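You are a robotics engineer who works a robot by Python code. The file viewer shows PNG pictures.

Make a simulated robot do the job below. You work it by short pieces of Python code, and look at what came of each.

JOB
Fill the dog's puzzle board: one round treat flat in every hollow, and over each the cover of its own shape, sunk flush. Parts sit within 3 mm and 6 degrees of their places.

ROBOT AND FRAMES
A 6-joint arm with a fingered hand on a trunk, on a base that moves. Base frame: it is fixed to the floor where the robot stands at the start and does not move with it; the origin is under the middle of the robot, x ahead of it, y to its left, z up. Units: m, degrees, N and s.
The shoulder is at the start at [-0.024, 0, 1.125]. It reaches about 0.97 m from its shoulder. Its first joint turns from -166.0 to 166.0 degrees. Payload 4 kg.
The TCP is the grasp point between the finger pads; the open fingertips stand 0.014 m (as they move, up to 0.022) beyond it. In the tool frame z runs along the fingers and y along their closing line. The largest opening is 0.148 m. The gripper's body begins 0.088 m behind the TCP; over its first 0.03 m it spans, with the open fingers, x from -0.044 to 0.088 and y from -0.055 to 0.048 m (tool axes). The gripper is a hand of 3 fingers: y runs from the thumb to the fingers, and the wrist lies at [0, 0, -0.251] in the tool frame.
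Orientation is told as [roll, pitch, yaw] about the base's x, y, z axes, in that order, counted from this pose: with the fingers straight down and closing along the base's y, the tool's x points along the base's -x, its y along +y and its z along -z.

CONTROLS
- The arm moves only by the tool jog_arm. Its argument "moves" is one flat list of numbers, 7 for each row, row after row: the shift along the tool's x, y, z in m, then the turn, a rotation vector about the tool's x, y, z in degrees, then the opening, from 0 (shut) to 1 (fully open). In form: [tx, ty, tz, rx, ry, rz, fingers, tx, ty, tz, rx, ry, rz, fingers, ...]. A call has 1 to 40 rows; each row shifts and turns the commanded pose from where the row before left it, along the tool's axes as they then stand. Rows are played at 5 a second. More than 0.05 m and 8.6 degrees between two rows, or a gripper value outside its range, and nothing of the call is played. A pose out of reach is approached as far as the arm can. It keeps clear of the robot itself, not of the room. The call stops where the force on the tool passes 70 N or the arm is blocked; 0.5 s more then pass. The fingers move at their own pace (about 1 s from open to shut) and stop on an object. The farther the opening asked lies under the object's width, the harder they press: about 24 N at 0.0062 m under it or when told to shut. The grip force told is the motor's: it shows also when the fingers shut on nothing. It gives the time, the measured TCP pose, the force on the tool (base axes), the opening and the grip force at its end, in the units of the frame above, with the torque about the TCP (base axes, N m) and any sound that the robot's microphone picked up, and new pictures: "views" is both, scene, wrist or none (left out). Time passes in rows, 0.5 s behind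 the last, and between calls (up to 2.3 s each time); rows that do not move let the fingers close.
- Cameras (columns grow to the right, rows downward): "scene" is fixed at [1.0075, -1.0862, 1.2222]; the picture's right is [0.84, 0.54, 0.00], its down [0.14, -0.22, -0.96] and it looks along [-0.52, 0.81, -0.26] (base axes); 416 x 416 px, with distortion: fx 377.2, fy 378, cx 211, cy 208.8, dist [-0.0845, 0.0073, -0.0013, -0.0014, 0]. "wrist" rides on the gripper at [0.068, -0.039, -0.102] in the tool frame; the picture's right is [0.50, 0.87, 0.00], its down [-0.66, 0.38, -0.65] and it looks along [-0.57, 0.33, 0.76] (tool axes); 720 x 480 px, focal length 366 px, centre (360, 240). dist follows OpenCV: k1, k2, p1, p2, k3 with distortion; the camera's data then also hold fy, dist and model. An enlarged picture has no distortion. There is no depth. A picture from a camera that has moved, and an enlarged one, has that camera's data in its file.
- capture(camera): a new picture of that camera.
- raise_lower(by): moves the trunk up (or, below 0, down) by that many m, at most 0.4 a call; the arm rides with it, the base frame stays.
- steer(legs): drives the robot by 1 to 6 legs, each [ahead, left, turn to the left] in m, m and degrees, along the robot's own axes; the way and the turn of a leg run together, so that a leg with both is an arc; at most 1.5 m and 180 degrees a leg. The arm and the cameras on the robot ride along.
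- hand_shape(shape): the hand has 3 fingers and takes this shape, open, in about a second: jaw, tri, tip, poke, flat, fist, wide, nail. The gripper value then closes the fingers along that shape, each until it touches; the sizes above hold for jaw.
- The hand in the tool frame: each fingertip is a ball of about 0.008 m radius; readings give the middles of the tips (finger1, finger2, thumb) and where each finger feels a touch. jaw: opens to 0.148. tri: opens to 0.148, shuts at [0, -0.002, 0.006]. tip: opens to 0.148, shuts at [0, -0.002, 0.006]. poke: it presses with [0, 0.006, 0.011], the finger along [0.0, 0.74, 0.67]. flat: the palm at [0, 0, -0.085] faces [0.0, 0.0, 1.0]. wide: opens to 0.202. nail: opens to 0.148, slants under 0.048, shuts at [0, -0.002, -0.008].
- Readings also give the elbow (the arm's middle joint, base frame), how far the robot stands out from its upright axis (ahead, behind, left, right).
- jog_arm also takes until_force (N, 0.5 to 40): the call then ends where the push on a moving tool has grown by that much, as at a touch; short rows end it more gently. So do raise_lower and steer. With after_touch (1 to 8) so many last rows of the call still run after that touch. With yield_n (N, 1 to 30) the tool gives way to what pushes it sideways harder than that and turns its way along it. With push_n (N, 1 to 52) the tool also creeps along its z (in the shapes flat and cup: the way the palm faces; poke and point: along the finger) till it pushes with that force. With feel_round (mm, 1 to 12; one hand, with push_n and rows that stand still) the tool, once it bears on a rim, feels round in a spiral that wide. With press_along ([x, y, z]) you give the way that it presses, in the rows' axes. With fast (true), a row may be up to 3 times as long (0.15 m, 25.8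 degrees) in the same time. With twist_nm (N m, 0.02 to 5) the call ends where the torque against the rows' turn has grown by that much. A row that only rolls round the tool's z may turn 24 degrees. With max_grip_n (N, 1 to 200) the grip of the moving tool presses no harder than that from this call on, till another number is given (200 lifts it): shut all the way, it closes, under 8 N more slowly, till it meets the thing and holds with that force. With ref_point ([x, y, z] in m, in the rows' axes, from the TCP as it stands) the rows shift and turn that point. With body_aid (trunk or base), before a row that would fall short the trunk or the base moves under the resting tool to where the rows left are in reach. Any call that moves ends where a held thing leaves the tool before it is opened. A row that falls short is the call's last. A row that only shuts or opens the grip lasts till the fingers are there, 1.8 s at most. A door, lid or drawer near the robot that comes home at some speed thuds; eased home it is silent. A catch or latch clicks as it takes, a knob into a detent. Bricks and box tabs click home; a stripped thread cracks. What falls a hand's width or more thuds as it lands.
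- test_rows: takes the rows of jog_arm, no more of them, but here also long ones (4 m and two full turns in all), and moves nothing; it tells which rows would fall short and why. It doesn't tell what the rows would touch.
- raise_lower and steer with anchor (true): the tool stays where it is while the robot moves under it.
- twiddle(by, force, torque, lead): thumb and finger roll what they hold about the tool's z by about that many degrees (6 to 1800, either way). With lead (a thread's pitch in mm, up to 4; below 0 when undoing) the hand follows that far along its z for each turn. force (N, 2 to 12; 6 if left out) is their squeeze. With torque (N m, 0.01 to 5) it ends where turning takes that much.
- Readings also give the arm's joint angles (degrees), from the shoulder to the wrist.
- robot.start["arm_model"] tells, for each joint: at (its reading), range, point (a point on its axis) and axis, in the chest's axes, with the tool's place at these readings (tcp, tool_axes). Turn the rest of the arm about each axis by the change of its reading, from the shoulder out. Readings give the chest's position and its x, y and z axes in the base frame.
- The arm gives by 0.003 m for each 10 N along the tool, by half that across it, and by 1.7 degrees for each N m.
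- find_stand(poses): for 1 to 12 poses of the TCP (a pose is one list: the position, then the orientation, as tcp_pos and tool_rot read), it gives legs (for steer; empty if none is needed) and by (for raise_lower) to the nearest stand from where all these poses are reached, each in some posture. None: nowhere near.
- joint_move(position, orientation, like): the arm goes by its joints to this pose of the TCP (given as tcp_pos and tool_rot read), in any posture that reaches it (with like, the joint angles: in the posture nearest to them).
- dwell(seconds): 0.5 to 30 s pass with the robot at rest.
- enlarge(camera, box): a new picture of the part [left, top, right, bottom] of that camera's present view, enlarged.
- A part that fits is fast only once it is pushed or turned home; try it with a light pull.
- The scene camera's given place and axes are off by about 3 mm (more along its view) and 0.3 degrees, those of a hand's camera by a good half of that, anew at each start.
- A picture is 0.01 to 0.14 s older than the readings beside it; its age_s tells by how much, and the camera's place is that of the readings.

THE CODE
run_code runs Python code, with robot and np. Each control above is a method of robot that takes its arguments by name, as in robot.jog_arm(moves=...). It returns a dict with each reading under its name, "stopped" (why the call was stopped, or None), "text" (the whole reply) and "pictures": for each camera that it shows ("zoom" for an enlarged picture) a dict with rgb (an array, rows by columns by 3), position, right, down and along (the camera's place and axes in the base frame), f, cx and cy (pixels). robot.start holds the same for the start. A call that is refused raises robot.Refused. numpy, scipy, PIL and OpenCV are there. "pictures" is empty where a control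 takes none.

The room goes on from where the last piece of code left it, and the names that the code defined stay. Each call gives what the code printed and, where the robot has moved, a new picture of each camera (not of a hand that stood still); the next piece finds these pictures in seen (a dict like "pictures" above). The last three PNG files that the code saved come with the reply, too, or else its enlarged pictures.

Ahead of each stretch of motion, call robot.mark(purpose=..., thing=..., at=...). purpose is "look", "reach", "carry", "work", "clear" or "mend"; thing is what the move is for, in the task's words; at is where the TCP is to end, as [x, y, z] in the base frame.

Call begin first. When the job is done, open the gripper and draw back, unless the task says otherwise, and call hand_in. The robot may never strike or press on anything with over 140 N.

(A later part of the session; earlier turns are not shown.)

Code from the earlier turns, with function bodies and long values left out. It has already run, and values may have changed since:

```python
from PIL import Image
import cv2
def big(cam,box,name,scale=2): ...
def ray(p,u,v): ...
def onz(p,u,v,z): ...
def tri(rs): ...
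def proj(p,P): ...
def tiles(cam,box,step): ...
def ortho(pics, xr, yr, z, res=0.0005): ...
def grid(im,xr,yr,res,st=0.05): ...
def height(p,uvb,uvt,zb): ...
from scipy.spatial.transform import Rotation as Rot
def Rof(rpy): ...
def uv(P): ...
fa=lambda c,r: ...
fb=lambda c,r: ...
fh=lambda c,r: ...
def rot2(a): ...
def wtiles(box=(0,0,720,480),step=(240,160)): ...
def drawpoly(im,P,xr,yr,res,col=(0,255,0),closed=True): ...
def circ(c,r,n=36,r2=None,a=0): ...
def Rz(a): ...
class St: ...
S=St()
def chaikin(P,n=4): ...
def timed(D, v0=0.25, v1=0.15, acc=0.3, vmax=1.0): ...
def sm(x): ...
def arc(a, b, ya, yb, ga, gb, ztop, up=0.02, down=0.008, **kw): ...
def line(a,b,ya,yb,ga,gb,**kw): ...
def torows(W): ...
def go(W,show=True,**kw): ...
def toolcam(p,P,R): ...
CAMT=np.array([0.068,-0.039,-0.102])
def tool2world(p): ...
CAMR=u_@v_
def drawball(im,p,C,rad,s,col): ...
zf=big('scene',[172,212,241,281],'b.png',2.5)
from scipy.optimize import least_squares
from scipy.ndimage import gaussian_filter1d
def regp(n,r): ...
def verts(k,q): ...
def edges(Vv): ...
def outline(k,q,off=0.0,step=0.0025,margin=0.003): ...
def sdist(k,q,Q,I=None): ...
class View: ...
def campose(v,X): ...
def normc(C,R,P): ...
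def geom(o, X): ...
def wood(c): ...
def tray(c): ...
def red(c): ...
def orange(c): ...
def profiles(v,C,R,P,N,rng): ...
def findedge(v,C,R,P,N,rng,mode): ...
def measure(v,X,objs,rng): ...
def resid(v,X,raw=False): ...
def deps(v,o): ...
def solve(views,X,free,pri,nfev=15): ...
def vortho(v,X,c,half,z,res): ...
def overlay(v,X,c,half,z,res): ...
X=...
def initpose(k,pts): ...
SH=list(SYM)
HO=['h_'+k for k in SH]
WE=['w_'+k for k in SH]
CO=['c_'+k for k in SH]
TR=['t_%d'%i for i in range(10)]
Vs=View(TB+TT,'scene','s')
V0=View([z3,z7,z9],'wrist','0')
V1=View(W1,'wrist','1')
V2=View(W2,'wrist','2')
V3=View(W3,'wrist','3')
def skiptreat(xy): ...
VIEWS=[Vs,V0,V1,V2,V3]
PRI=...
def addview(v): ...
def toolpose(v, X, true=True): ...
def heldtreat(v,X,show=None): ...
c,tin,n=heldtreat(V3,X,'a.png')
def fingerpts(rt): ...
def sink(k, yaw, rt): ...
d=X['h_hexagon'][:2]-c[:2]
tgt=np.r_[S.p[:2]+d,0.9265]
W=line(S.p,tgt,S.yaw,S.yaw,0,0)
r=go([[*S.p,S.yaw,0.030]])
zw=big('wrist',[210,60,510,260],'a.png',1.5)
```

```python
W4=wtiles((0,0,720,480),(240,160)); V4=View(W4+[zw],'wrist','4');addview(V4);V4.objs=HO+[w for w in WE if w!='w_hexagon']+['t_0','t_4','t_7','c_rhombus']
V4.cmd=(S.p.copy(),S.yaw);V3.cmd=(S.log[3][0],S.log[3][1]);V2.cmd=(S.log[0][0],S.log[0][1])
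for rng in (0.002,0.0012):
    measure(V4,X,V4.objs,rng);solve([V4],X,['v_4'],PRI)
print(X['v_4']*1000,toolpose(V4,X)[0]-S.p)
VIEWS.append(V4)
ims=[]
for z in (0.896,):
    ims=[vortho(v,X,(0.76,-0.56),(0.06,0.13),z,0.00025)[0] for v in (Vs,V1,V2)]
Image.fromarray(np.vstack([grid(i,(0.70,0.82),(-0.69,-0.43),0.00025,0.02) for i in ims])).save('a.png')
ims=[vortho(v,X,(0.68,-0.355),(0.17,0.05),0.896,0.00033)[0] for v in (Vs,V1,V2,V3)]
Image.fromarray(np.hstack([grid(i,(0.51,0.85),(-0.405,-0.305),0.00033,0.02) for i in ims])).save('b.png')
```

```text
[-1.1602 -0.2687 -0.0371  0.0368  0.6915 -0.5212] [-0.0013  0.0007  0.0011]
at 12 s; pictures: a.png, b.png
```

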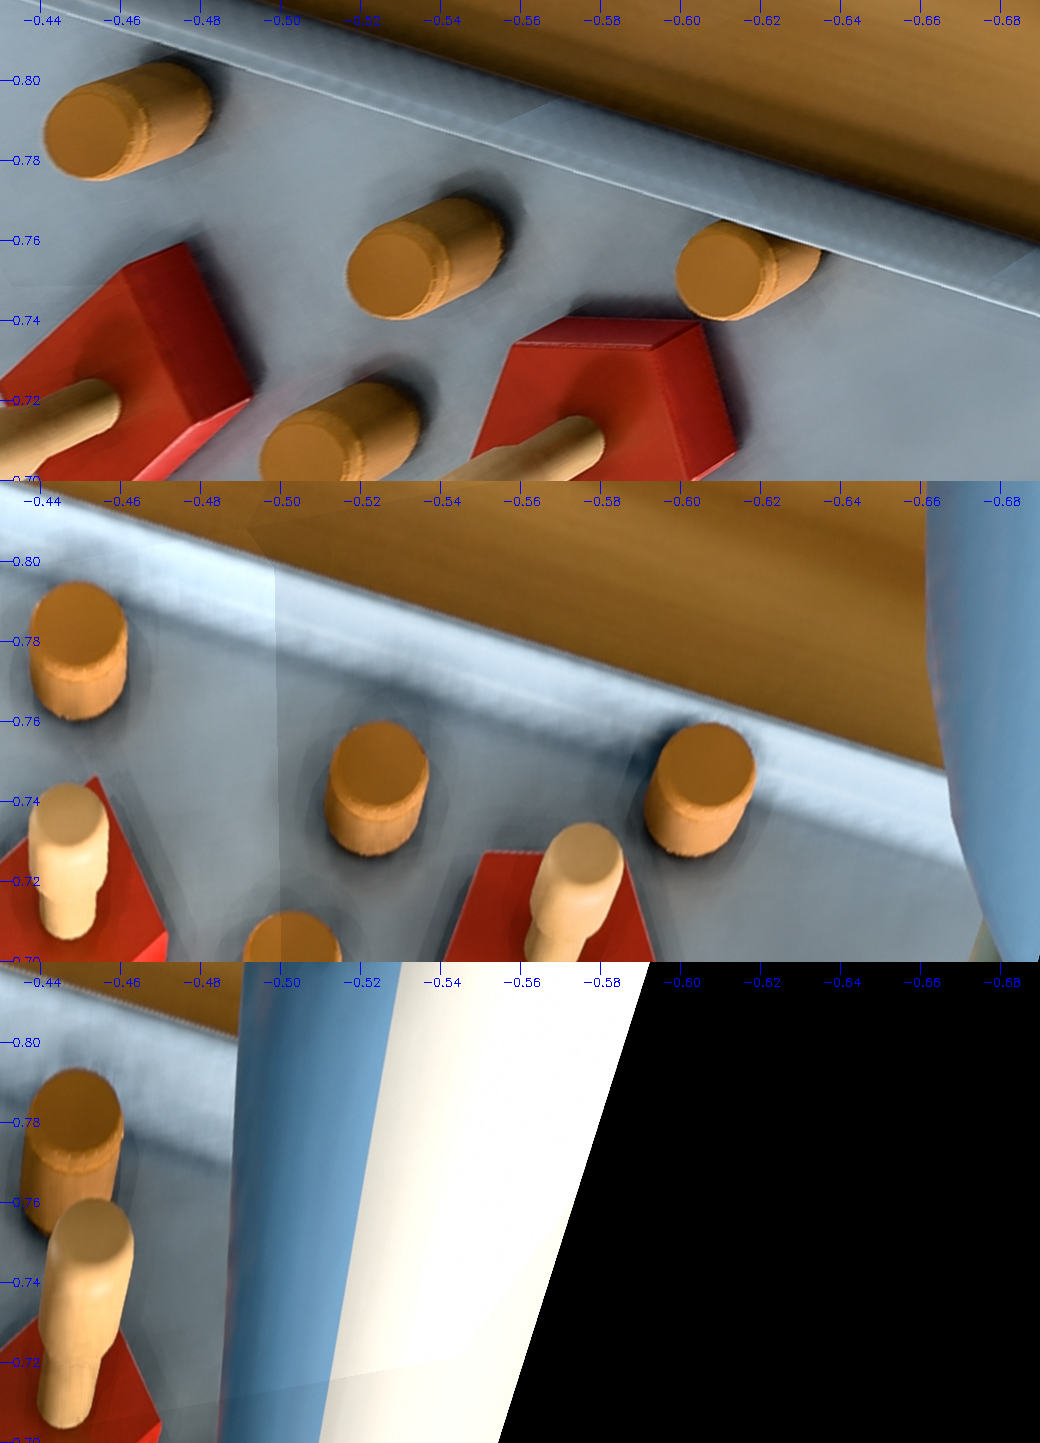

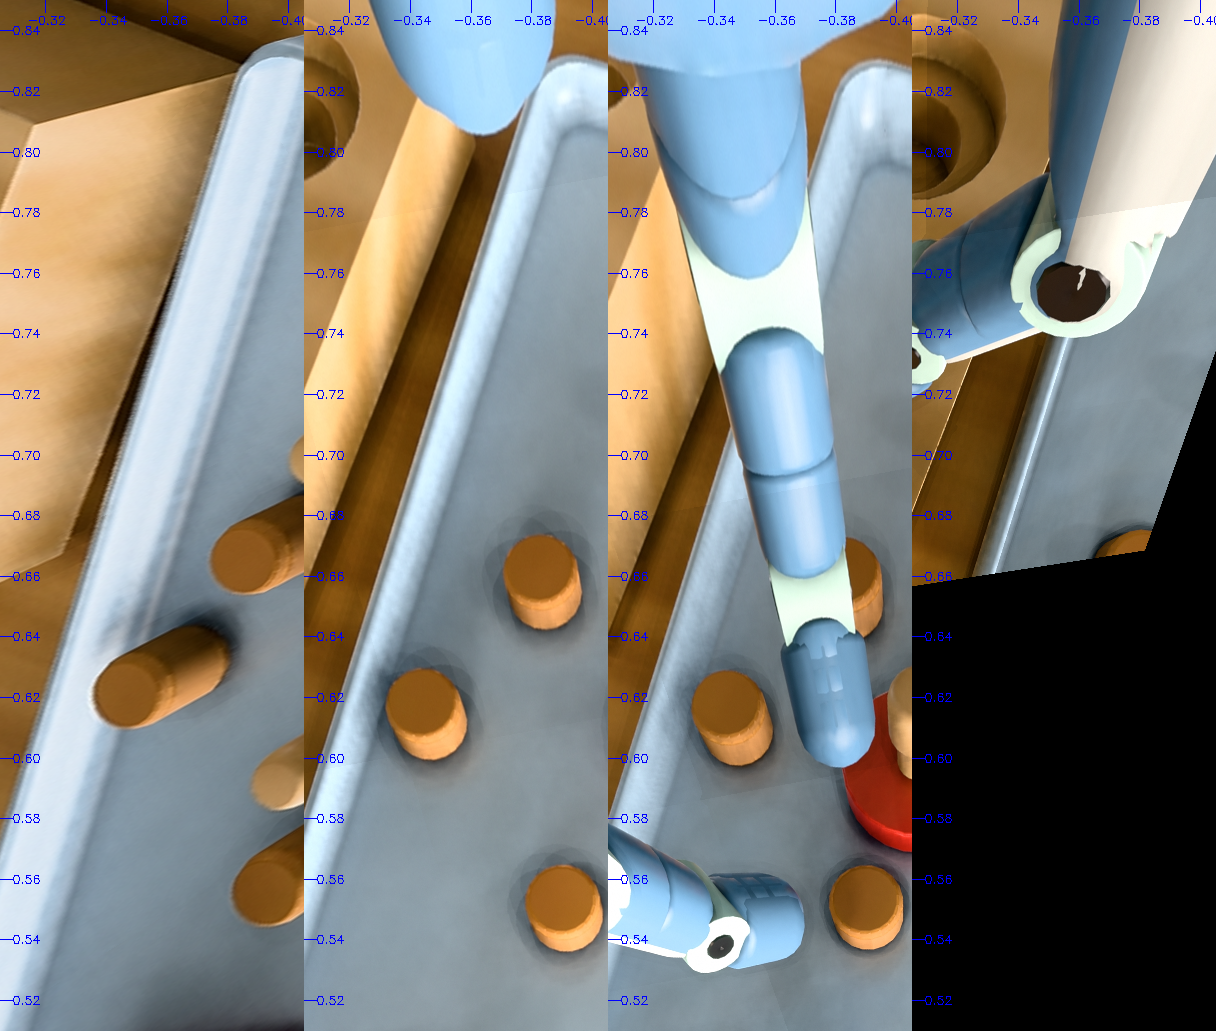

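```python
ZR=0.8947
tp=np.array([0.568,-0.52,np.radians(-17.3),0.219,0.21])
for rng in (0.012,0.004):
    pts=[];
    for v in (Vs,V1,V2,V0):
        C,R=campose(v,X);P,N,I=outline('rect',tp[3:],step=0.008,margin=0.03);r2=rot2(np.degrees(tp[2]));P=P@r2.T+tp[:2];N=N@r2.T
        k=((C[:2]-P)*N).sum(1)<0;P3=np.c_[P,np.full(len(P),ZR)][k];N3=np.c_[N,np.zeros(len(P))][k]
        ss,pr,ok,fs=profiles(v,C,R,P3,N3,rng);g=gaussian_filter1d(pr[...,0]-pr[...,2],5,axis=1,order=1);g[:,np.abs(ss)>rng]=-9;j=g.argmax(1);a=np.arange(len(j))
        ok&=wood(pr[a,j+20])&(pr[a,j-20][:,2]>pr[a,j-20][:,0])
        pts+=[(*(P3[i]+ss[j[i]]*N3[i])[:2],I[k][i]) for i in a[ok]]
    pts=np.array(pts)
    so=least_squares(lambda x:sdist('rect',x[3:],(pts[:,:2]-x[:2])@rot2(np.degrees(x[2])),pts[:,2].astype(int))/0.0005,tp,loss='cauchy',x_scale=1e-3);tp=so.x
    print(tp,np.degrees(tp[2]),np.bincount(pts[:,2].astype(int)),[np.median(np.abs(so.fun[pts[:,2]==i])) for i in range(4)])
# treat 9 from the scene camera only
measure(Vs,X,TR,0.004);Y=dict(X);solve([Vs],Y,TR,PRI)
for t in TR: print(t,np.round(1000*(Y[t]-X[t]),1),'to outer rim',round(-1000*sdist('rect',tp[3:],(Y[t] if t=='t_9' else X[t])[None]@rot2(np.degrees(tp[2]))-tp[:2]@rot2(np.degrees(tp[2])))[0],1))
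X['t_9']=Y['t_9'];measure(Vs,X,Vs.objs,0.0012)
ON=set(CO+TR)-{'t_8'}
def clearance(c,yaw,rt,zball,excl=(),on=None,detail=False):
    F,rad=fingerpts(rt);zt=X['zt'][0];out={}
    Q=np.vstack([np.array(c)+F[:,:1]*np.array([np.cos(np.radians(yaw+a)),np.sin(np.radians(yaw+a))]) for a in(30,150,270)]);Z=np.tile(F[:,1],3)+zball;rr=np.tile(rad,3)
    def pr(d,top): return (np.hypot(np.maximum(d,0),np.maximum(Z-top,0))-rr).min()
    for o in (ON if on is None else on):
        if o in excl: continue
        if o[0]=='t': out[o]=pr(np.linalg.norm(Q-X[o],axis=1)-0.0124,zt+0.010)
        else:
            k=o[2:];ps=X[o];out[o]=min(pr(sdist(k,X['s_'+k],(Q-ps[:2])@rot2(np.degrees(ps[2]))),zt+0.009),pr(np.linalg.norm(Q-ps[:2],axis=1)-0.0095,zt+0.031))
    out['wall']=pr(-sdist('rect',tp[3:],(Q-tp[:2])@rot2(np.degrees(tp[2])))-0.0025,ZR+0.0005)
    o=min(out,key=out.get)
    return (out[o],o) if not detail else out
ys=np.arange(-80,40,5.)
print('      ',ys.astype(int))
for t in TR:
    if t in ON:
        v=[clearance(X[t],y,0.025,X['zt'][0]+0.0085,(t,)) for y in ys];i=np.argmax([a for a,b in v]);print(t,np.round([a*1000 for a,b in v]).astype(int),ys[i],v[i][1])
```

```text
numpy/_core/fromnumeric.py:3860: RuntimeWarning: Mean of empty slice.
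  return _methods._mean(a, axis=axis, dtype=dtype,
numpy/_core/_methods.py:144: RuntimeWarning: invalid value encountered in scalar divide
  ret = ret.dtype.type(ret / rcount)
[ 0.5659 -0.5026 -0.3031  0.2241  0.1943] -17.36758487090098 [114   1   0  45] [np.float64(0.7838327192694894), np.float64(8.445327770445488e-08), np.float64(nan), np.float64(0.18790764856996267)]
[ 0.5668 -0.4988 -0.3031  0.2244  0.1904] -17.367335371173898 [120  10   0  44] [np.float64(0.8500352095456576), np.float64(0.4279554554564857), np.float64(nan), np.float64(0.19426531659069712)]
t_0 [0.2 0.1] to outer rim 30.7
t_1 [ 0.3 -0. ] to outer rim 41.5
t_2 [ 0.4 -0.2] to outer rim 17.2
t_3 [ 0.4 -0.1] to outer rim 93.5
t_4 [0.3 0. ] to outer rim 50.6
t_5 [ 0.3 -0.2] to outer rim 135.0
t_6 [ 0.5 -0.3] to outer rim 100.3
t_7 [0.1 0.2] to outer rim 26.7
t_8 [-0.1  0.2] to outer rim 90.3
t_9 [ 1.5 -3.1] to outer rim 4.4
       [-80 -75 -70 -65 -60 -55 -50 -45 -40 -35 -30 -25 -20 -15 -10  -5   0   5  10  15  20  25  30  35]
t_0 [-4 -6 -6 -6 -7 -7 -7 -7 -7 -7 -6 -6 -6 -5 -3 -2 -1  1  3  3  1 -1 -2 -3] 15.0 wall
t_1 [ 3  2  1  1  0 -2 -4 -5 -4 -4 -3 -1  1  3  3  2  1  1  1  2  3  5  6  5] 30.0 wall
t_2 [-8 -8 -8 -8 -8 -8 -8 -8 -8 -8 -8 -8 -8 -8 -8 -8 -8 -8 -8 -8 -8 -8 -8 -8] 15.0 wall
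t_3 [-6 -7 -6 -5 -3  0  1  2  3  5  7  4  2  0 -1 -1 -1 -1  0  2  4  2 -1 -4] -30.0 t_1
t_4 [ 6  6  6  6  7  6  4  3  3  4  6  7  6  6  5  6  7  8 10  9  8  7  6  6] 10.0 t_7
t_5 [ 1  1  1  1 -1 -2 -1  0  3  5  6  4  2  0 -2 -2 -4 -4 -3 -1  1  2  4  2] -30.0 c_pentagon
t_6 [18 17 16 16 16 17 19 21 20 19 18 17 16 15 13 12 11 11 12 13 15 16 17 18] -45.0 t_5
t_7 [-8 -8 -8 -8 -8 -8 -8 -7 -6 -5 -4 -2  0  0 -2 -4 -5 -6 -7 -8 -8 -8 -8 -8] -15.0 wall
t_9 [-8 -8 -8 -8 -8 -8 -8 -8 -8 -8 -8 -8 -8 -8 -8 -8 -8 -8 -8 -8 -8 -8 -8 -8] -80.0 wall
at 12 s; pictures: none, as the robot has not moved
```

```python
# right wall of the tray from the scene top view
nv=rot2(np.degrees(tp[2]))[:,1];left=tp[:2]@nv+tp[4];right=np.array([0.52,-0.7195])@nv
tp[:2]+=nv*((left+right)/2-tp[:2]@nv);tp[4]=(left-right)/2;print(tp)
def fingerpts(rt):
    s=np.linspace(0,1,8)[:,None]
    a=np.array([rt,0.0]);b=a+[0.015,0.016];c=a+[0.029,0.047];d=np.array([0.035,0.095])
    return np.vstack([a+(b-a)*s,b+(c-b)*s,c+(d-c)*s]),np.r_[np.linspace(0.0082,0.0095,8),np.linspace(0.0095,0.0105,8),[0.011]*8]
ys=np.arange(-60,45,5.)
print('      ',ys.astype(int))
for t in TR:
    if t in ON:
        v=[clearance(X[t],y,0.0245,X['zt'][0]+0.0085,(t,)) for y in ys];i=np.argmax([a for a,b in v]);print(t,np.round([a*1000 for a,b in v]).astype(int),ys[i],v[i][1])
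for k in SH: print('%-9s'%k,np.round([sink(k,y,0.0225)*1000 for y in ys],1))
FILLED={'hexagon'};COVERED=set()
S.tin=np.array([-0.0013,-0.0013,0.016]);S.off=np.zeros(3);S.n=5
def snap(extra=(),skip=None,zoom=True,rngs=(0.0025,0.0012),drop=()):
    pics=wtiles((0,0,720,480),(240,160))
    if zoom: pics.append(robot.enlarge(camera='wrist',box=[255,85,459,221])['pictures']['zoom']);pics.append(robot.enlarge(camera='wrist',box=[255,150,459,286])['pictures']['zoom'])
    v=View(pics,'wrist',str(S.n));S.n+=1;addview(v);v.cmd=(S.p.copy(),S.yaw);v.skip=skip
    objs=['h_'+k for k in SH if k not in COVERED]+['w_'+k for k in SH if k not in FILLED]+[o for o in ON]
    v.objs=[o for o in objs if o not in drop and np.linalg.norm(X['h'+o[1:] if o[0]=='w' else o][:2]-S.p[:2])<0.33]
    pri=dict(PRI)
    for o in extra: pri[o]=(X[o].copy(),np.array([0.001,0.001,0.03])[:len(X[o])])
    for rng in rngs:
        measure(v,X,v.objs,rng);solve([v],X,['v_'+v.name,*extra],pri)
    VIEWS.append(v);P,R=toolpose(v,X);v.g=P+R@S.tin
    e=resid(v,X,True)
    print('view',v.name,'pts',{o[0]:len(o[1]) for o in v.obs},'med',round(1000*np.median(np.abs(np.concatenate(e))),2),'noise',np.round(X['v_'+v.name]*1000,1),'grasp pt - cmd',np.round(1000*(v.g-S.p+[0,0,0.016]),1),'yaw err',round(np.degrees(np.arctan2(-R[1,0],-R[0,0]))-S.yaw,2))
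    return v
OPT=0.033
def reach_treat(t,yaw,shift=(0,0),ztop=0.965):
    c=X[t]+np.array(shift)
    robot.mark(purpose='clear',thing='treat',at=[*map(float,S.p[:2]),float(S.p[2]+0.02)]) if False else None
    robot.mark(purpose='reach',thing='treat',at=[float(c[0]),float(c[1]),0.9])
    W=arc(S.p,[*(c-S.off[:2]),0.925],S.yaw,yaw,S.g,OPT,ztop,up=0.012,down=0.015)
    r=go(W);v=snap(extra=[t])
    Image.fromarray(overlay(v,X,c,(0.06,0.08),X['zt'][0]+0.009,0.0002)).save('a.png')
    print('target - grasp pt mm',np.round(1000*(X[t]+np.array(shift)-v.g[:2]),1))
    return v
nl=rot2(np.degrees(tp[2]))[:,1]
print(clearance(X['t_7']-0.001*nl,-17.4,0.0245,X['zt'][0]+0.0085,('t_7',)))
v=reach_treat('t_7',-17.4,-0.001*nl)
```

```text
[ 0.5617 -0.5151 -0.3031  0.2244  0.2075]
       [-60 -55 -50 -45 -40 -35 -30 -25 -20 -15 -10  -5   0   5  10  15  20  25  30  35  40]
t_0 [-6 -7 -7 -7 -7 -6 -6 -6 -5 -4 -3 -2  0  2  3  4  2  0 -2 -3 -4] 15.0 wall
t_1 [ 1  0 -1 -2 -3 -3 -3 -1  1  3  4  2  2  1  2  2  3  5  7  5  4] 30.0 wall
t_2 [-8 -8 -8 -8 -8 -8 -8 -8 -8 -8 -8 -8 -8 -8 -8 -8 -8 -8 -8 -8 -8] 15.0 wall
t_3 [ 0  1  2  2  3  5  7  4  2  0  0  0  0  1  2  3  4  2  1 -1 -3] -30.0 c_pentagon
t_4 [ 8  7  6  6  6  6  7  8  7  6  6  6  7  9 10  9  8  8  7  7  6] 10.0 t_7
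t_5 [ 2  2  2  3  4  5  6  4  2  0 -2 -2 -2 -1  0  0  1  3  4  2  2] -30.0 c_pentagon
t_6 [17 18 20 21 21 20 19 18 17 16 15 15 14 14 14 15 15 16 17 19 19] -45.0 t_5
t_7 [-8 -8 -8 -7 -6 -5 -3 -2  0  0 -2 -3 -5 -6 -7 -8 -8 -8 -8 -8 -8] -15.0 wall
t_9 [ 5  3  2  1  0 -1 -1 -2 -2 -2 -2 -1 -1  0  0  0  0  0  1  1  2] -60.0 wall
rect      [0. 0. 0. 0. 0. 0. 0. 0. 0. 0. 0. 0. 0. 0. 0. 0. 0. 0. 0. 0. 0.]
square    [0.5 0.4 0.4 0.5 0.6 0.7 0.5 0.4 0.4 0.5 0.6 0.7 0.5 0.4 0.4 0.5 0.6 0.7 0.5 0.4 0.4]
triangle  [0.  0.  0.  0.  0.  0.  0.  0.  0.  0.2 0.5 1.2 2.3 4.4 5.8 3.1 1.6 0.8 0.3 0.1 0. ]
pentagon  [0.8 0.7 0.7 0.7 0.8 0.7 0.7 0.7 0.7 0.9 0.7 0.7 0.7 0.8 0.8 0.7 0.7 0.7 0.8 0.8 0.7]
hexagon   [1.3 1.1 1.1 1.2 1.4 1.7 2.2 3.1 3.7 2.6 1.9 1.5 1.3 1.1 1.1 1.2 1.4 1.7 2.2 3.1 3.7]
rhombus   [0.  0.1 0.1 0.  0.  0.  0.  0.  0.  0.  0.  0.  0.  0.1 0.1 0.  0.  0.  0.  0.  0. ]
kite      [0.7 1.1 1.3 0.9 0.6 0.5 0.4 0.2 0.  0.  0.  0.  0.  0.  0.  0.  0.  0.  0.  0.  0.1]
trapezoid [0.  0.  0.  0.  0.  0.  0.  0.  0.1 0.3 0.1 0.  0.  0.  0.  0.  0.  0.1 0.2 0.2 0.1]
circle    [1.3 1.3 1.3 1.3 1.3 1.3 1.3 1.3 1.3 1.3 1.3 1.3 1.3 1.3 1.3 1.3 1.3 1.3 1.3 1.3 1.3]
ellipse   [0. 0. 0. 0. 0. 0. 0. 0. 0. 0. 0. 0. 0. 0. 0. 0. 0. 0. 0. 0. 0.]
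(np.float64(0.00192689083685528), 'wall')
t 13.9 n 7 stop None | cmd [ 0.6186 -0.3445  0.925 ] -17.4 | read-cmd mm [-0.5  0.8  0.8] [-0.1, 0.0, -17.5] F [-0.3, -0.1, 0.3] open 0.0338 grip 0.0 {}
view 5 pts {'h_square': 14, 'h_triangle': 70, 'h_hexagon': 59, 'h_kite': 10, 'h_circle': 23, 'h_ellipse': 21, 'w_triangle': 15, 'w_ellipse': 8, 't_4': 19, 't_7': 19, 't_1': 16, 't_3': 19} med 0.15 noise [-0.2 -0.7  1.2  0.  -0.6 -1.1] grasp pt - cmd [ 1.1 -0.5  1.1] yaw err -0.07
target - grasp pt mm [-1.   0.4]
at 14 s; pictures: scene, wrist, a.png
```

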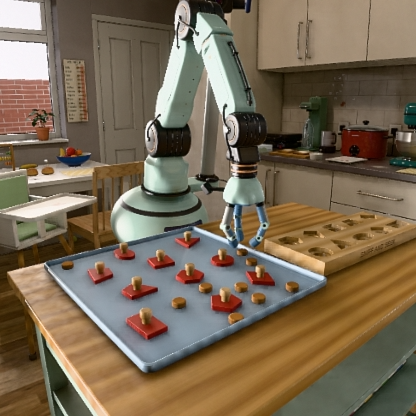

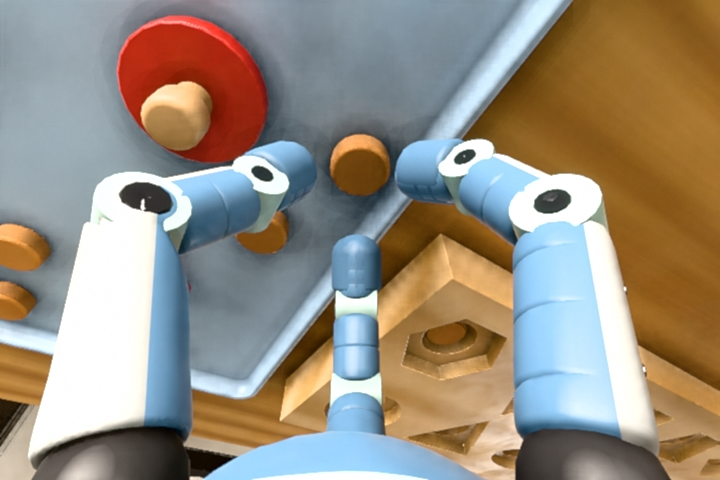

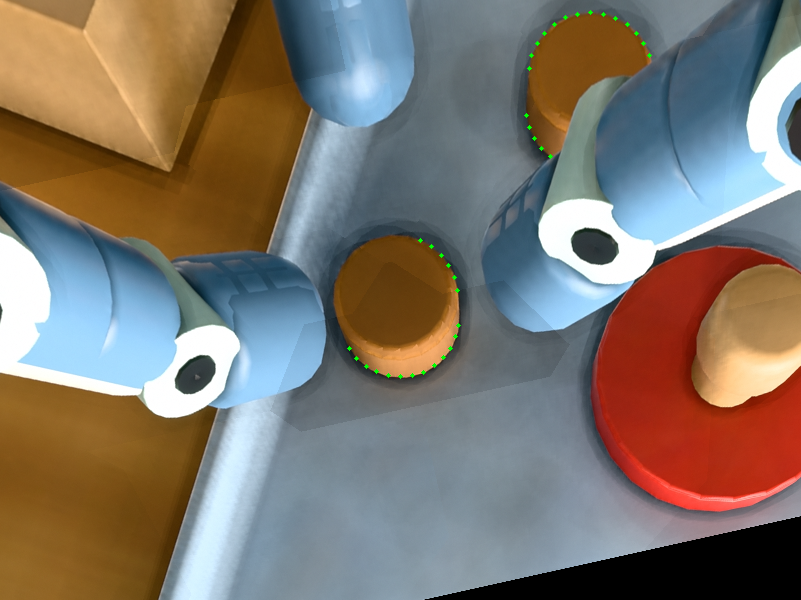

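```python
def tray(c): return (c[...,2]>c[...,0]*0.75)&(c[...,2]<c[...,0]*1.9)&(c[...,1]>c[...,0]*0.65)
def fingerskip(tips,extra=None,margin=0.002):
    B=[];rr=[]
    for tpnt,a in zip(tips,(30,150,270)):
        F,rad=fingerpts(np.hypot(*tpnt[:2]));u=np.array([np.cos(np.radians(a)),np.sin(np.radians(a))])
        B+=[np.r_[u*f[0],tpnt[2]-f[1]] for f in F];rr+=list(np.maximum(rad,0.0095)+margin)
    if extra is not None:
        for p,r_ in extra: B.append(p);rr.append(r_)
    B=(np.array(B)-CAMT-np.array([0,0,0]))@CAMR.T;rr=np.array(rr)
    def f(xy):
        d=np.c_[xy,np.ones(len(xy))];d/=np.linalg.norm(d,axis=1)[:,None]
        t=d@B.T;return (np.sqrt(np.maximum((B*B).sum(1)-t*t,0))<rr).any(1)
    return f
_snap=snap
def snap(extra=(),held=None,**kw):
    ex=[(np.array([-0.001,-0.001,0.011]),0.0155)] if held=='treat' else None
    return _snap(extra=extra,skip=fingerskip(S.r['fingertips'],ex),**kw)
v.skip=fingerskip(S.r['fingertips']);measure(v,X,v.objs,0.0012);solve([v],X,['v_5'],PRI);P,R=toolpose(v,X);v.g=P+R@S.tin
print({o[0]:len(o[1]) for o in v.obs},[round(1000*np.median(np.abs(e)),2) for e in resid(v,X,True)],X['v_5']*1000,v.g-S.p)
ZG=0.0157  # implied tool height over the surface when the tips touch
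def pick_treat(t,v,shift=(0,0),dz=-0.0002,close=0.0):
    P,R=toolpose(v,X)
    d=np.r_[X[t]+np.array(shift)-v.g[:2],X['zt'][0]+ZG+dz-P[2]];print('move mm',np.round(d*1000,1))
    a=S.p.copy();b=a+d;mid=np.r_[b[:2],a[2]+d[2]*0.3]
    W=[[*mid,S.yaw,S.g],[*b[:2],a[2]+d[2]*0.7,S.yaw,S.g],[*b[:2],a[2]+d[2]*0.93,S.yaw,S.g],[*b,S.yaw,S.g]]
    r=go(W)
    return r
r=pick_treat('t_7',v,-0.001*nl);print(r['fingertips'])
```

```text
{'h_triangle': 67, 'h_hexagon': 49, 'h_circle': 7, 'w_triangle': 15, 't_4': 16, 't_7': 27, 't_1': 16, 't_3': 20} [np.float64(0.39), np.float64(0.11), np.float64(0.21), np.float64(0.4), np.float64(0.06), np.float64(0.03), np.float64(0.2), np.float64(0.09)] [-0.1651 -0.6182  1.1622 -0.1999 -0.7334 -1.4855] [ 0.0011 -0.0005 -0.015 ]
move mm [ -1.    0.4 -26.2]
t 14.8 n 4 stop None | cmd [ 0.6176 -0.3441  0.8988] -17.4 | read-cmd mm [0.8 0.7 1.7] [0.0, 0.0, -17.4] F [0.3, 0.5, 3.7] open 0.0344 grip 0.1 {'touch': [[0.0205, 0.0116, 0.015], [-0.0194, 0.0118, 0.0149], [-0.0007, -0.0271, 0.0159]]}
[[0.0209, 0.0121, 0.0067], [-0.0209, 0.0122, 0.0066], [0.0007, -0.0252, 0.006]]
at 15 s; pictures: scene, wrist
```

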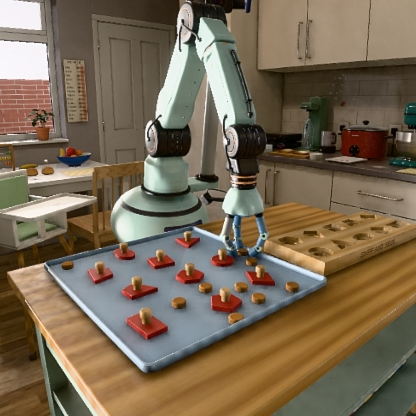

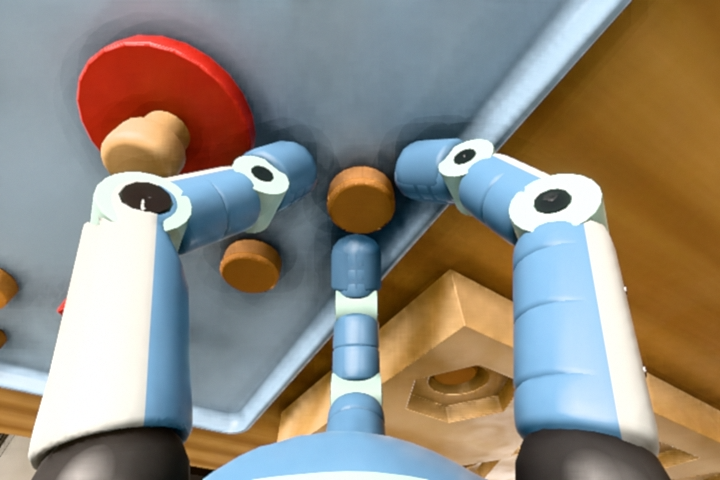

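```python
C,R=campose(v,X);k,q,off,pose,zt,zb=geom('c_circle',X);P,N,I=outline(k,q);P=P+pose[:2];facing=((C[:2]-P)*N).sum(1)>0
P3=np.c_[P,np.where(facing,zb,zt)];ss,pr,ok,fs=profiles(v,C,R,P3,np.c_[N,0*facing],0.002)
print(ok.sum(),pr[::8,10].astype(int).tolist(),pr[::8,-10].astype(int).tolist(), 'c_circle' in v.objs)
def grip_carry_treat(t,k,yaw,ztop=0.965):
    r=go([[*S.p[:2],S.p[2]+0.0005,S.yaw,0.0]],max_grip_n=8) if False else go([[*S.p,S.yaw,0.0]],max_grip_n=8)
    print(r['fingertips'])
    assert 0.018<r['opening']<0.027 and all(x is not None for x in r['touch']),'grip?'
    ON.discard(t)
    return carry_treat(k,yaw,ztop)
def carry_treat(k,yaw,ztop=0.965):
    H=X['h_'+k][:2];robot.mark(purpose='carry',thing='treat',at=[float(H[0]),float(H[1]),0.929])
    W=arc(S.p,[*(H-S.off[:2]),0.945],S.yaw,yaw,S.g,S.g,ztop,up=0.022,down=0.004)
    r=go(W);v=snap(held='treat')
    c,tin,n=heldtreat(v,X);v.c=c;v.tin=tin
    print('held',np.round(tin*1000,1),n,'well - treat mm',np.round(1000*(H-c[:2]),1),'well - grasp pt',np.round(1000*(H-v.g[:2]),1))
    Image.fromarray(overlay(v,X,H,(0.07,0.09),X['zb'][0],0.00025)).save('a.png')
    return v
v=grip_carry_treat('t_7','kite',-45)
```

```text
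64 [[143, 160, 168], [91, 105, 116], [190, 147, 94], [174, 44, 13], [153, 118, 122], [158, 172, 182], [161, 176, 185], [167, 185, 197]] [[254, 254, 254], [103, 117, 130], [101, 20, 2], [176, 46, 17], [156, 156, 165], [157, 171, 180], [158, 174, 182], [166, 184, 195]] True
t 15.5 n 1 stop None | cmd [ 0.6176 -0.3441  0.8988] -17.4 | read-cmd mm [0.4 0.6 1.9] [-0.1, -0.1, -17.6] F [-0.3, -0.1, 5.3] open 0.023 grip 1.7 {'touch': [[0.0136, 0.0077, 0.0119], [-0.0144, 0.0089, 0.0119], [-0.0007, -0.0165, 0.0104]]}
[[0.0173, 0.0101, 0.0058], [-0.0168, 0.0099, 0.0059], [-0.0005, -0.0189, 0.0059]]
t 17.7 n 9 stop None | cmd [ 0.7401 -0.1919  0.945 ] -45.0 | read-cmd mm [-1.2  1.1  1.1] [-0.2, 0.0, -45.2] F [0.1, 0.1, -0.6] open 0.0225 grip 7.6 {'touch': [[0.0099, 0.0069, 0.0055], [-0.0105, 0.0056, 0.005], [0.0001, -0.0121, 0.0056]]}
view 6 pts {'h_rect': 24, 'h_square': 35, 'h_triangle': 29, 'h_pentagon': 21, 'h_hexagon': 41, 'h_kite': 24, 'h_trapezoid': 31, 'h_circle': 10, 'h_ellipse': 31, 'w_rect': 10, 'w_square': 20, 'w_triangle': 7, 'w_pentagon': 6, 'w_kite': 17, 'w_trapezoid': 11, 'w_ellipse': 14, 't_0': 16} med 0.15 noise [ 1.3  0.2  0.6 -0.1 -0.4 -1.5] grasp pt - cmd [-0.2 -0.3  2.5] yaw err -0.2
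held [-2.7  0.3 18. ] 37 well - treat mm [-1.9  0.2] well - grasp pt [0.2 0.3]
at 18 s; pictures: scene, wrist, a.png
```

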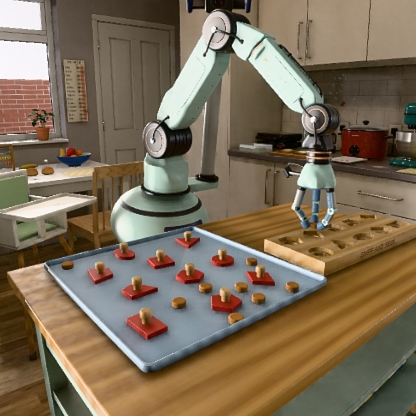

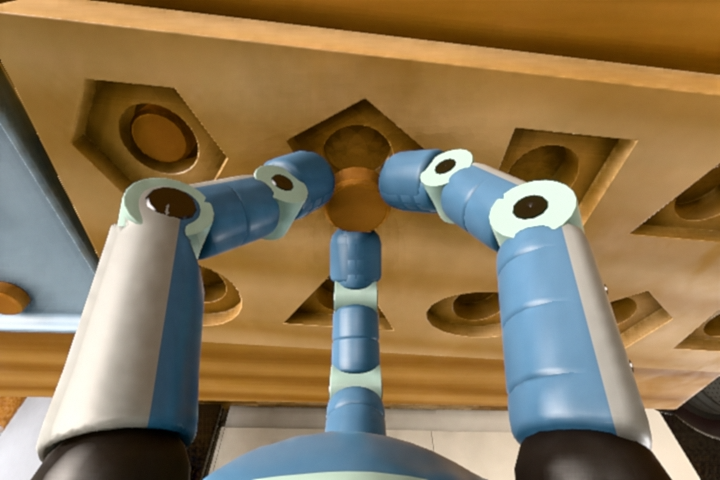

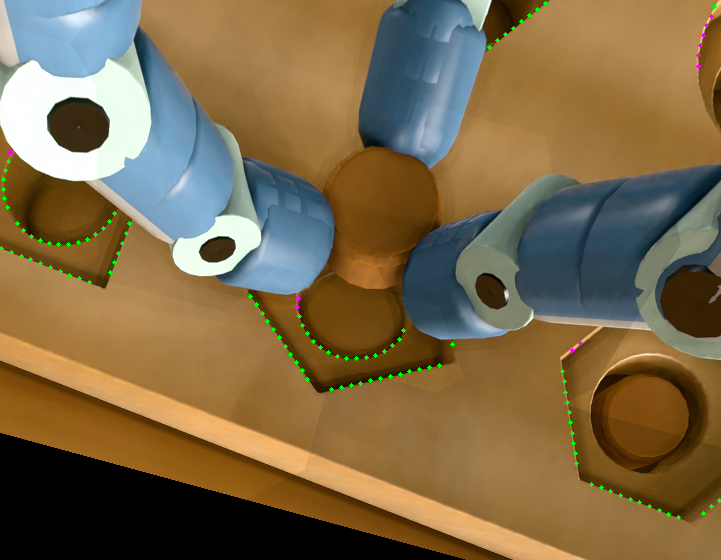

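```python
print([(w.name,[(o[0],len(o[1])) for o in w.obs if o[0] in('c_circle','c_hexagon','c_rhombus')]) for w in VIEWS])
def stiles(box): return tiles('scene',box,(69,69))
Vn=View(stiles([35,218,335,380]),'scene','sn')
c0=(0.60,-0.44);ims=[]
for w in (Vs,V1,V2,View([zf],'scene','x'),VIEWS[-2],Vn):
    im,xr,yr=vortho(w,X,c0,(0.09,0.09),X['zt'][0]+0.008,0.0004);drawpoly(im,circ(X['c_circle'],0.0257),xr,yr,0.0004);cv2.putText(im,w.name,(5,20),0,0.7,(255,255,0),2);ims.append(im)
Image.fromarray(np.vstack([np.hstack(ims[:3]),np.hstack(ims[3:])])).save('a.png')
```

```text
[('s', [('c_hexagon', 26), ('c_rhombus', 41), ('c_circle', 36)]), ('0', []), ('1', [('c_hexagon', 60), ('c_rhombus', 47), ('c_circle', 60)]), ('2', [('c_hexagon', 12), ('c_rhombus', 32)]), ('3', []), ('4', []), ('5', []), ('6', [])]
at 18 s; pictures: a.png
```

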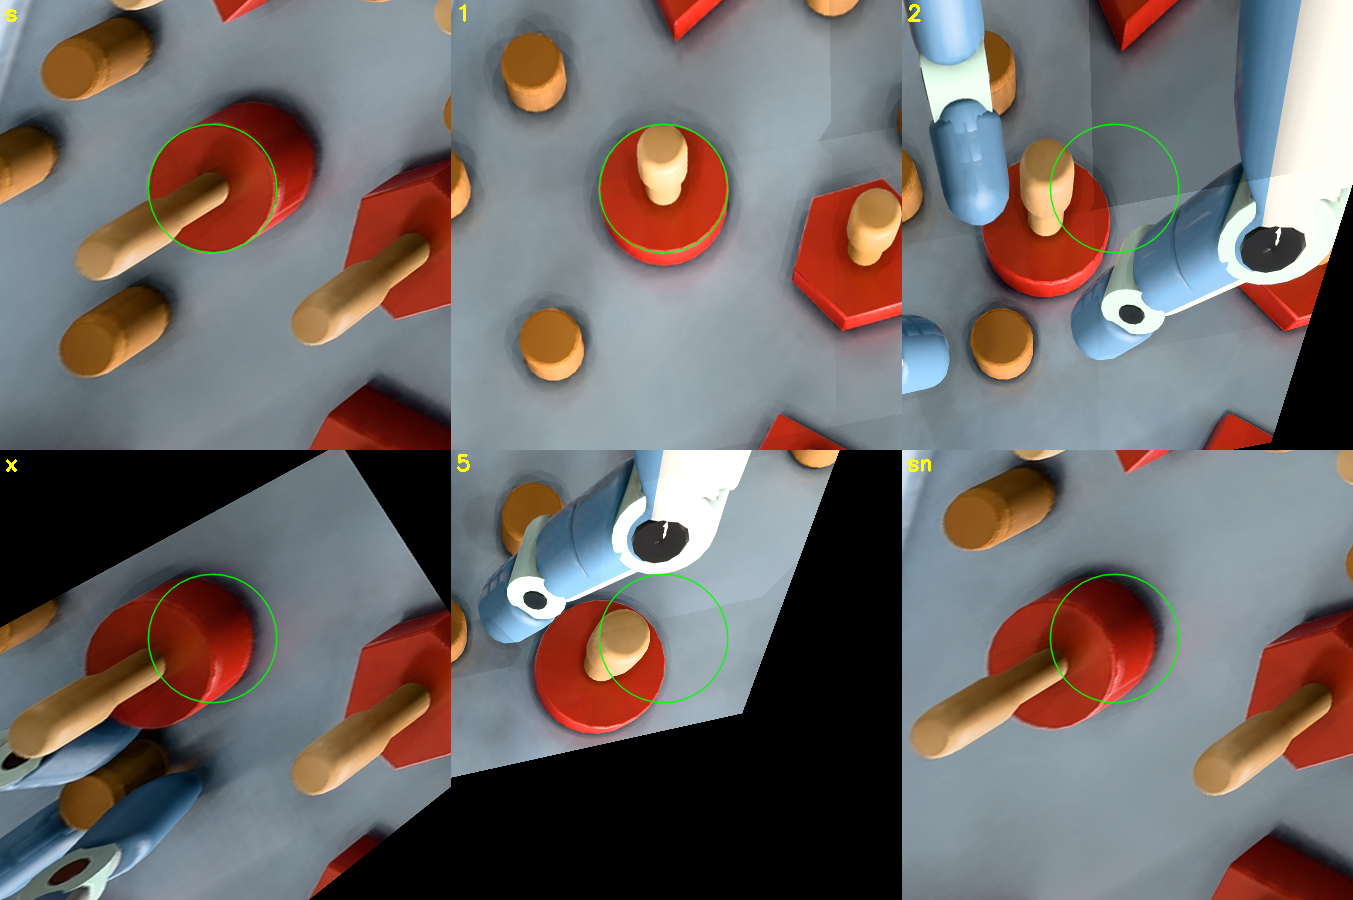

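```python
X['c_circle_old']=X['c_circle'].copy()
newc=X['c_circle']+np.array([-0.0105,0.0255,0])
for w in (Vs,V1): w.obs=[o for o in w.obs if o[0]!='c_circle'];w.objs=[o for o in w.objs if o!='c_circle']
X['c_circle']=newc;del X['c_circle_old']
V5=VIEWS[-2]
for rng in (0.003,0.0012):
    for w in (V2,V5): measure(w,X,w.objs,rng)
    solve([V2,V5],X,['c_circle'],PRI)
print(X['c_circle'])
measure(Vn,X,[o for o in ON if o[0]=='c'],0.002);print({o[0]:(len(o[1]),round(1000*np.median(np.abs(e)),2)) for o,e in zip(Vn.obs,resid(Vn,X,True))})
def held_xy(v,zin=0.0155):
    C,R=campose(v,X);P,Rt=toolpose(v,X);z=P[2]-zin
    return (C+(v.c-C)*(z-C[2])/(v.c[2]-C[2]))[:2]
def drop_treat(k,v,margin=0.0007):
    P,R=toolpose(v,X);H=X['h_'+k][:2]
    d=np.r_[H-held_xy(v),X['zb'][0]+ZG-sink(k,S.yaw,0.023)+margin-P[2]];print('move mm',np.round(d*1000,1))
    a=S.p.copy();b=a+d
    W=[[*b[:2],a[2]+d[2]*0.5,S.yaw,S.g],[*b[:2],a[2]+d[2]*0.9,S.yaw,S.g],[*b,S.yaw,S.g]]
    r=go(W)
    robot.mark(purpose='clear',thing='treat',at=[float(x) for x in S.p])
    r=go([[*S.p,S.yaw,0.031]]);FILLED.add(k)
    w=snap();w.well=k
    Image.fromarray(wellview(w,k)).save('a.png')
    return w
def wellview(w,k,zt=-0.0135):
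    H=X['h_'+k][:2];z=X['zb'][0]+zt;im,xr,yr=vortho(w,X,H,(0.03,0.03),z,0.0001)
    im=np.clip(im.astype(float)*1.6,0,255).astype(np.uint8)
    P=circ(H,0.0123,72)
    for p in P[::2]: cv2.circle(im,(int((yr[1]-p[1])/1e-4),int((xr[1]-p[0])/1e-4)),1,(0,255,0),-1)
    return im
V6=v
w=drop_treat('kite',v)
Image.fromarray(np.hstack([wellview(w,'kite'),wellview(V4,'hexagon'),wellview(V6,'hexagon')])).save('a.png')
```

```text
[ 0.6044 -0.4098  0.    ]
{'c_hexagon': (35, np.float64(0.15)), 'c_rect': (37, np.float64(0.05)), 'c_trapezoid': (22, np.float64(0.15)), 'c_circle': (44, np.float64(0.12)), 'c_rhombus': (42, np.float64(0.05)), 'c_triangle': (18, np.float64(0.42)), 'c_kite': (42, np.float64(0.1)), 'c_pentagon': (22, np.float64(0.05)), 'c_ellipse': (31, np.float64(0.15)), 'c_square': (27, np.float64(0.15))}
move mm [ -0.3  -0.3 -17.9]
t 18.6 n 3 stop None | cmd [ 0.7398 -0.1922  0.9271] -45.0 | read-cmd mm [-0.9 -0.3  1. ] [-0.1, 0.1, -45.1] F [0.3, -0.2, -0.2] open 0.0225 grip 8.0 {'touch': [[0.0107, 0.0069, 0.0053], [-0.0104, 0.006, 0.0049], [0.0, -0.0113, 0.0057]]}
t 19.6 n 1 stop None | cmd [ 0.7398 -0.1922  0.9271] -45.0 | read-cmd mm [-0.7 -0.2  1.3] [-0.1, 0.0, -45.1] F [0.5, -0.4, 0.6] open 0.0288 grip 0.1 {'touch': [None, None, [0.0023, -0.0254, 0.0128]]}
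view 7 pts {'h_rect': 11, 'h_square': 27, 'h_triangle': 29, 'h_pentagon': 19, 'h_hexagon': 35, 'h_kite': 25, 'h_trapezoid': 19, 'h_circle': 12, 'h_ellipse': 33, 'w_square': 11, 'w_triangle': 6, 'w_trapezoid': 4, 'w_ellipse': 14, 't_0': 5} med 0.12 noise [ 0.6  0.3  0.7 -0.8  0.8 -0.3] grasp pt - cmd [-0.1 -1.4  1.8] yaw err -0.11
at 20 s; pictures: scene, wrist, a.png
```

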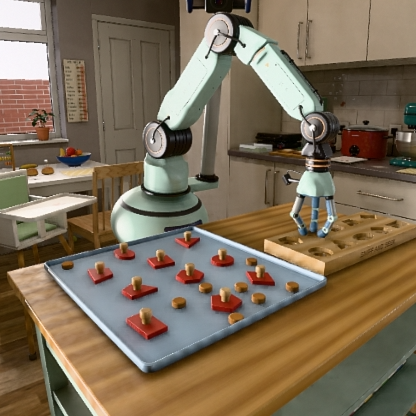

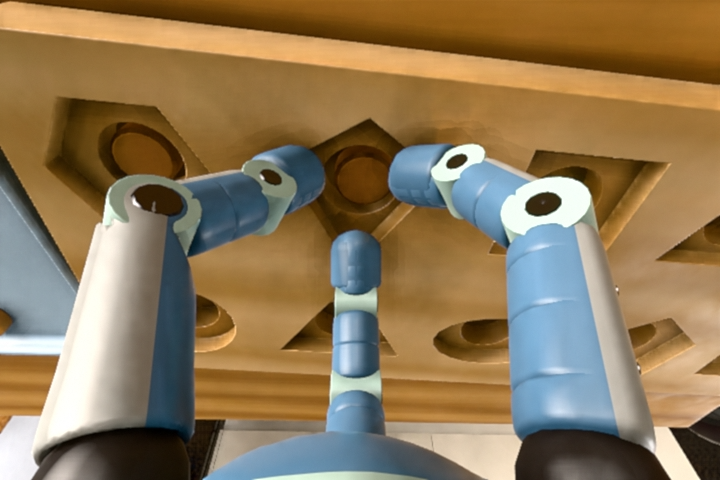

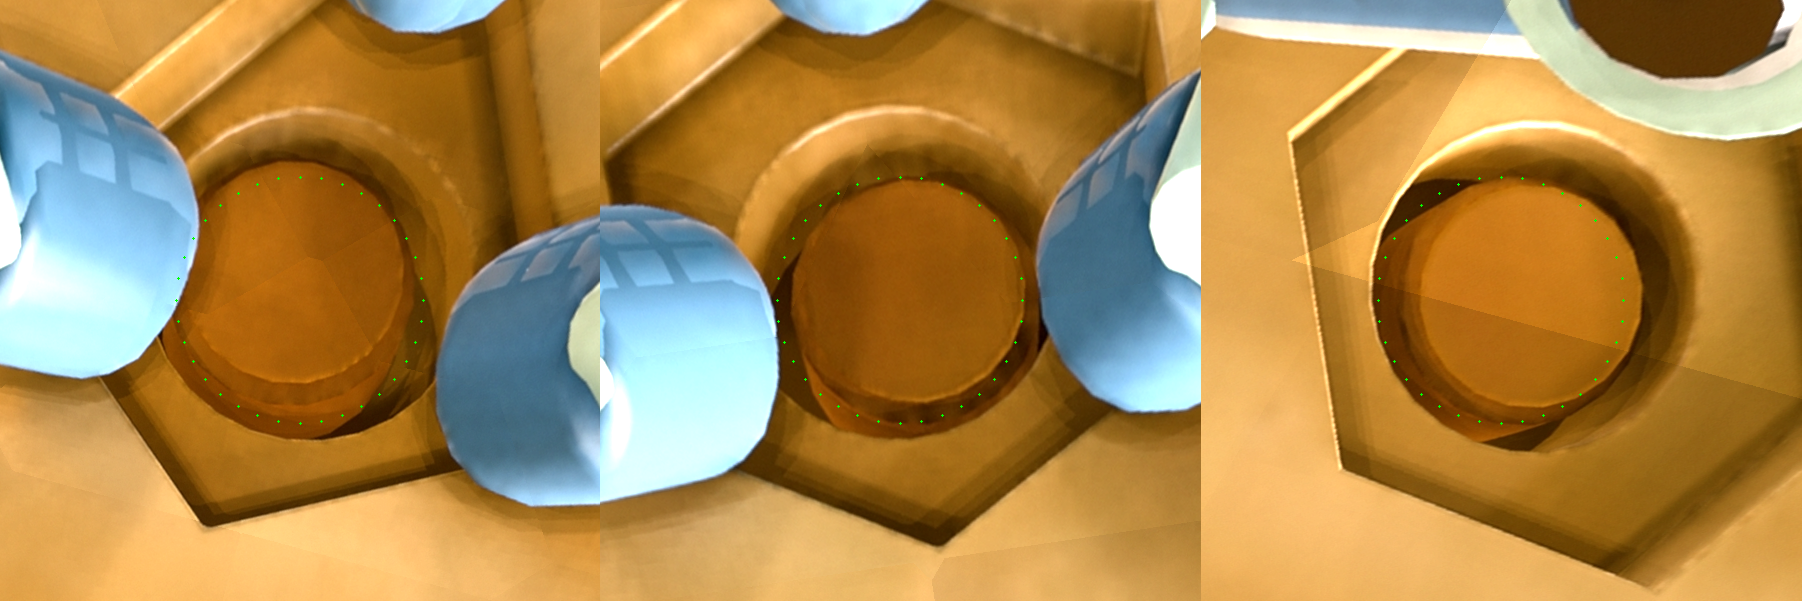

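```python
def scenecheck(board=True):
    v=View(stiles([35,218,335,380])+(stiles([256,200,416,285]) if board else []),'scene','sn')
    objs=list(ON)+(['h_'+k for k in SH if k not in COVERED] if board else [])
    measure(v,X,objs,0.002);got={o[0]:(len(o[1]),round(1000*float(np.median(np.abs(e))),2)) for o,e in zip(v.obs,resid(v,X,True))}
    bad={o:got.get(o) for o in objs if o not in got or got[o][0]<10 or got[o][1]>0.6}
    print('scene check, doubtful:',bad);S.vs=v
    return bad
def bestyaw(t,ys,rt=0.0245):
    v=[clearance(X[t],y,rt,X['zt'][0]+0.0085,(t,)) for y in ys];print(t,dict(zip(ys,np.round([a*1000 for a,b in v],1).tolist())))
def settle(W): return np.vstack([W,W[-1]])
def reach_treat(t,yaw,shift=(0,0),ztop=0.965):
    c=X[t]+np.array(shift)
    robot.mark(purpose='reach',thing='treat',at=[float(c[0]),float(c[1]),0.9])
    W=settle(arc(S.p,[*c,0.925],S.yaw,yaw,S.g,OPT,ztop,up=0.012,down=0.018))
    assert 'every row' in robot.test_rows(moves=torows(W))['text']
    r=go(W);v=snap(extra=[t])
    Image.fromarray(overlay(v,X,c,(0.06,0.08),X['zt'][0]+0.009,0.00025)).save('a.png')
    d=X[t]+np.array(shift)-v.g[:2];print('target - grasp pt mm',np.round(1000*d,1))
    assert sum(len(o[1]) for o in v.obs if o[0]==t)>=14 and np.linalg.norm(d)<0.004
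    return v
def carry_treat(k,yaw,ztop=0.968):
    H=X['h_'+k][:2];robot.mark(purpose='carry',thing='treat',at=[float(H[0]),float(H[1]),0.929])
    W=settle(arc(S.p,[*H,0.944],S.yaw,yaw,S.g,S.g,ztop,up=0.022,down=0.010))
    assert 'every row' in robot.test_rows(moves=torows(W))['text']
    r=go(W);v=snap(held='treat')
    c,tin,n=heldtreat(v,X);v.c=c;v.tin=tin
    print('held',np.round(tin*1000,1),n,'well - treat mm',np.round(1000*(H-held_xy(v)),1),'well - grasp pt',np.round(1000*(H-v.g[:2]),1))
    Image.fromarray(overlay(v,X,H,(0.07,0.09),X['zb'][0],0.0003)).save('a.png')
    assert 0.018<r['opening']<0.027 and np.linalg.norm(held_xy(v)-v.g[:2])<0.0025 and np.linalg.norm(H-v.g[:2])<0.004
    return v
def treat_cycle(t,yp,k,yh,shift=(0,0)):
    v=reach_treat(t,yp,shift)
    r=pick_treat(t,v,shift,dz=0.0004)
    assert r['wrist_force'][2]<8 and all(x is None or x[2]>0.012 for x in r.get('touch',[None])),'tip on something'
    v=grip_carry_treat(t,k,yh)
    return drop_treat(k,v,margin=0.0013)
scenecheck()
bestyaw('t_4',list(range(-40,41,10)))
w=treat_cycle('t_4',10,'triangle',8)
```

```text
scene check, doubtful: {}
t_4 {-40: 5.8, -30: 9.8, -20: 14.6, -10: 18.2, 0: 14.0, 10: 10.7, 20: 8.4, 30: 5.7, 40: 3.0}
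t 22.2 n 12 stop None | cmd [ 0.6633 -0.3825  0.925 ] 10.0 | read-cmd mm [-1.2  1.6 -1.8] [0.1, -0.2, 9.8] F [0.1, 0.4, -0.2] open 0.034 grip 0.0 {}
view 8 pts {'h_triangle': 16, 'h_hexagon': 46, 'h_kite': 31, 'h_circle': 32, 'w_circle': 11, 't_4': 25, 'c_circle': 23, 'c_rhombus': 32, 't_3': 14} med 0.09 noise [-1.  -0.4  1.2  0.1  0.7 -0.3] grasp pt - cmd [-0.5  0.2 -1.1] yaw err -0.13
target - grasp pt mm [ 0.8 -0.3]
move mm [  0.8  -0.3 -23.4]
t 23.3 n 4 stop None | cmd [ 0.6641 -0.3828  0.9016] 10.0 | read-cmd mm [-0.4  0.7  0.2] [0.0, -0.2, 9.8] F [0.2, -0.3, -0.4] open 0.034 grip 0.1 {}
t 24.6 n 1 stop None | cmd [ 0.6641 -0.3828  0.9016] 10.0 | read-cmd mm [-0.4  0.7  0.3] [0.0, -0.2, 9.8] F [-0.8, 0.0, 1.2] open 0.0224 grip 7.7 {'touch': [[0.0111, 0.007, 0.0051], [-0.0115, 0.0048, 0.0063], [0.0009, -0.0127, 0.0055]]}
[[0.0154, 0.0093, 0.0044], [-0.0152, 0.0099, 0.0054], [0.0001, -0.0181, 0.0058]]
t 26.8 n 10 stop None | cmd [ 0.8238 -0.2249  0.944 ] 8.0 | read-cmd mm [ 0.2 -0.4 -1.1] [0.1, 0.1, 8.1] F [0.3, 0.3, -0.2] open 0.0219 grip 7.9 {'touch': [[0.011, 0.0063, 0.0044], [-0.0113, 0.005, 0.0054], [-0.0001, -0.014, 0.0072]]}
view 9 pts {'h_square': 41, 'h_triangle': 29, 'h_pentagon': 28, 'h_rhombus': 24, 'h_kite': 44, 'h_trapezoid': 28, 'h_circle': 15, 'h_ellipse': 61, 'w_square': 18, 'w_triangle': 9, 'w_pentagon': 11, 'w_rhombus': 4, 'w_trapezoid': 10, 'w_ellipse': 38} med 0.13 noise [-1.3 -1.6  0.2 -1.1  0.6  0.7] grasp pt - cmd [ 1.3 -1.   0.3] yaw err 0.13
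held [-1.6 -1.1 18.5] 36 well - treat mm [-0.1  2. ] well - grasp pt [-1.3  1. ]
move mm [ -0.1   2.  -19.2]
t 27.9 n 3 stop None | cmd [ 0.8237 -0.2229  0.9248] 8.0 | read-cmd mm [-0.3  0.8 -1.7] [0.1, 0.1, 8.1] F [0.1, -0.2, -0.4] open 0.0224 grip 8.0 {'touch': [[0.0113, 0.0049, 0.0061], [-0.0111, 0.0045, 0.0062], [-0.0008, -0.0123, 0.0067]]}
t 28.9 n 1 stop None | cmd [ 0.8237 -0.2229  0.9248] 8.0 | read-cmd mm [-0.5  0.7 -1.7] [0.1, 0.0, 8.1] F [0.5, 0.2, -0.8] open 0.0316 grip 0.1 {}
view 10 pts {'h_square': 18, 'h_triangle': 25, 'h_pentagon': 29, 'h_rhombus': 21, 'h_kite': 39, 'h_trapezoid': 25, 'h_circle': 17, 'h_ellipse': 63, 'w_square': 13, 'w_pentagon': 10, 'w_trapezoid': 7, 'w_ellipse': 37} med 0.2 noise [-0.7 -0.6  0.6  0.4  0.1 -0.3] grasp pt - cmd [ 1.2 -0.6 -0.2] yaw err 0.21
at 29 s; pictures: scene, wrist, a.png
```

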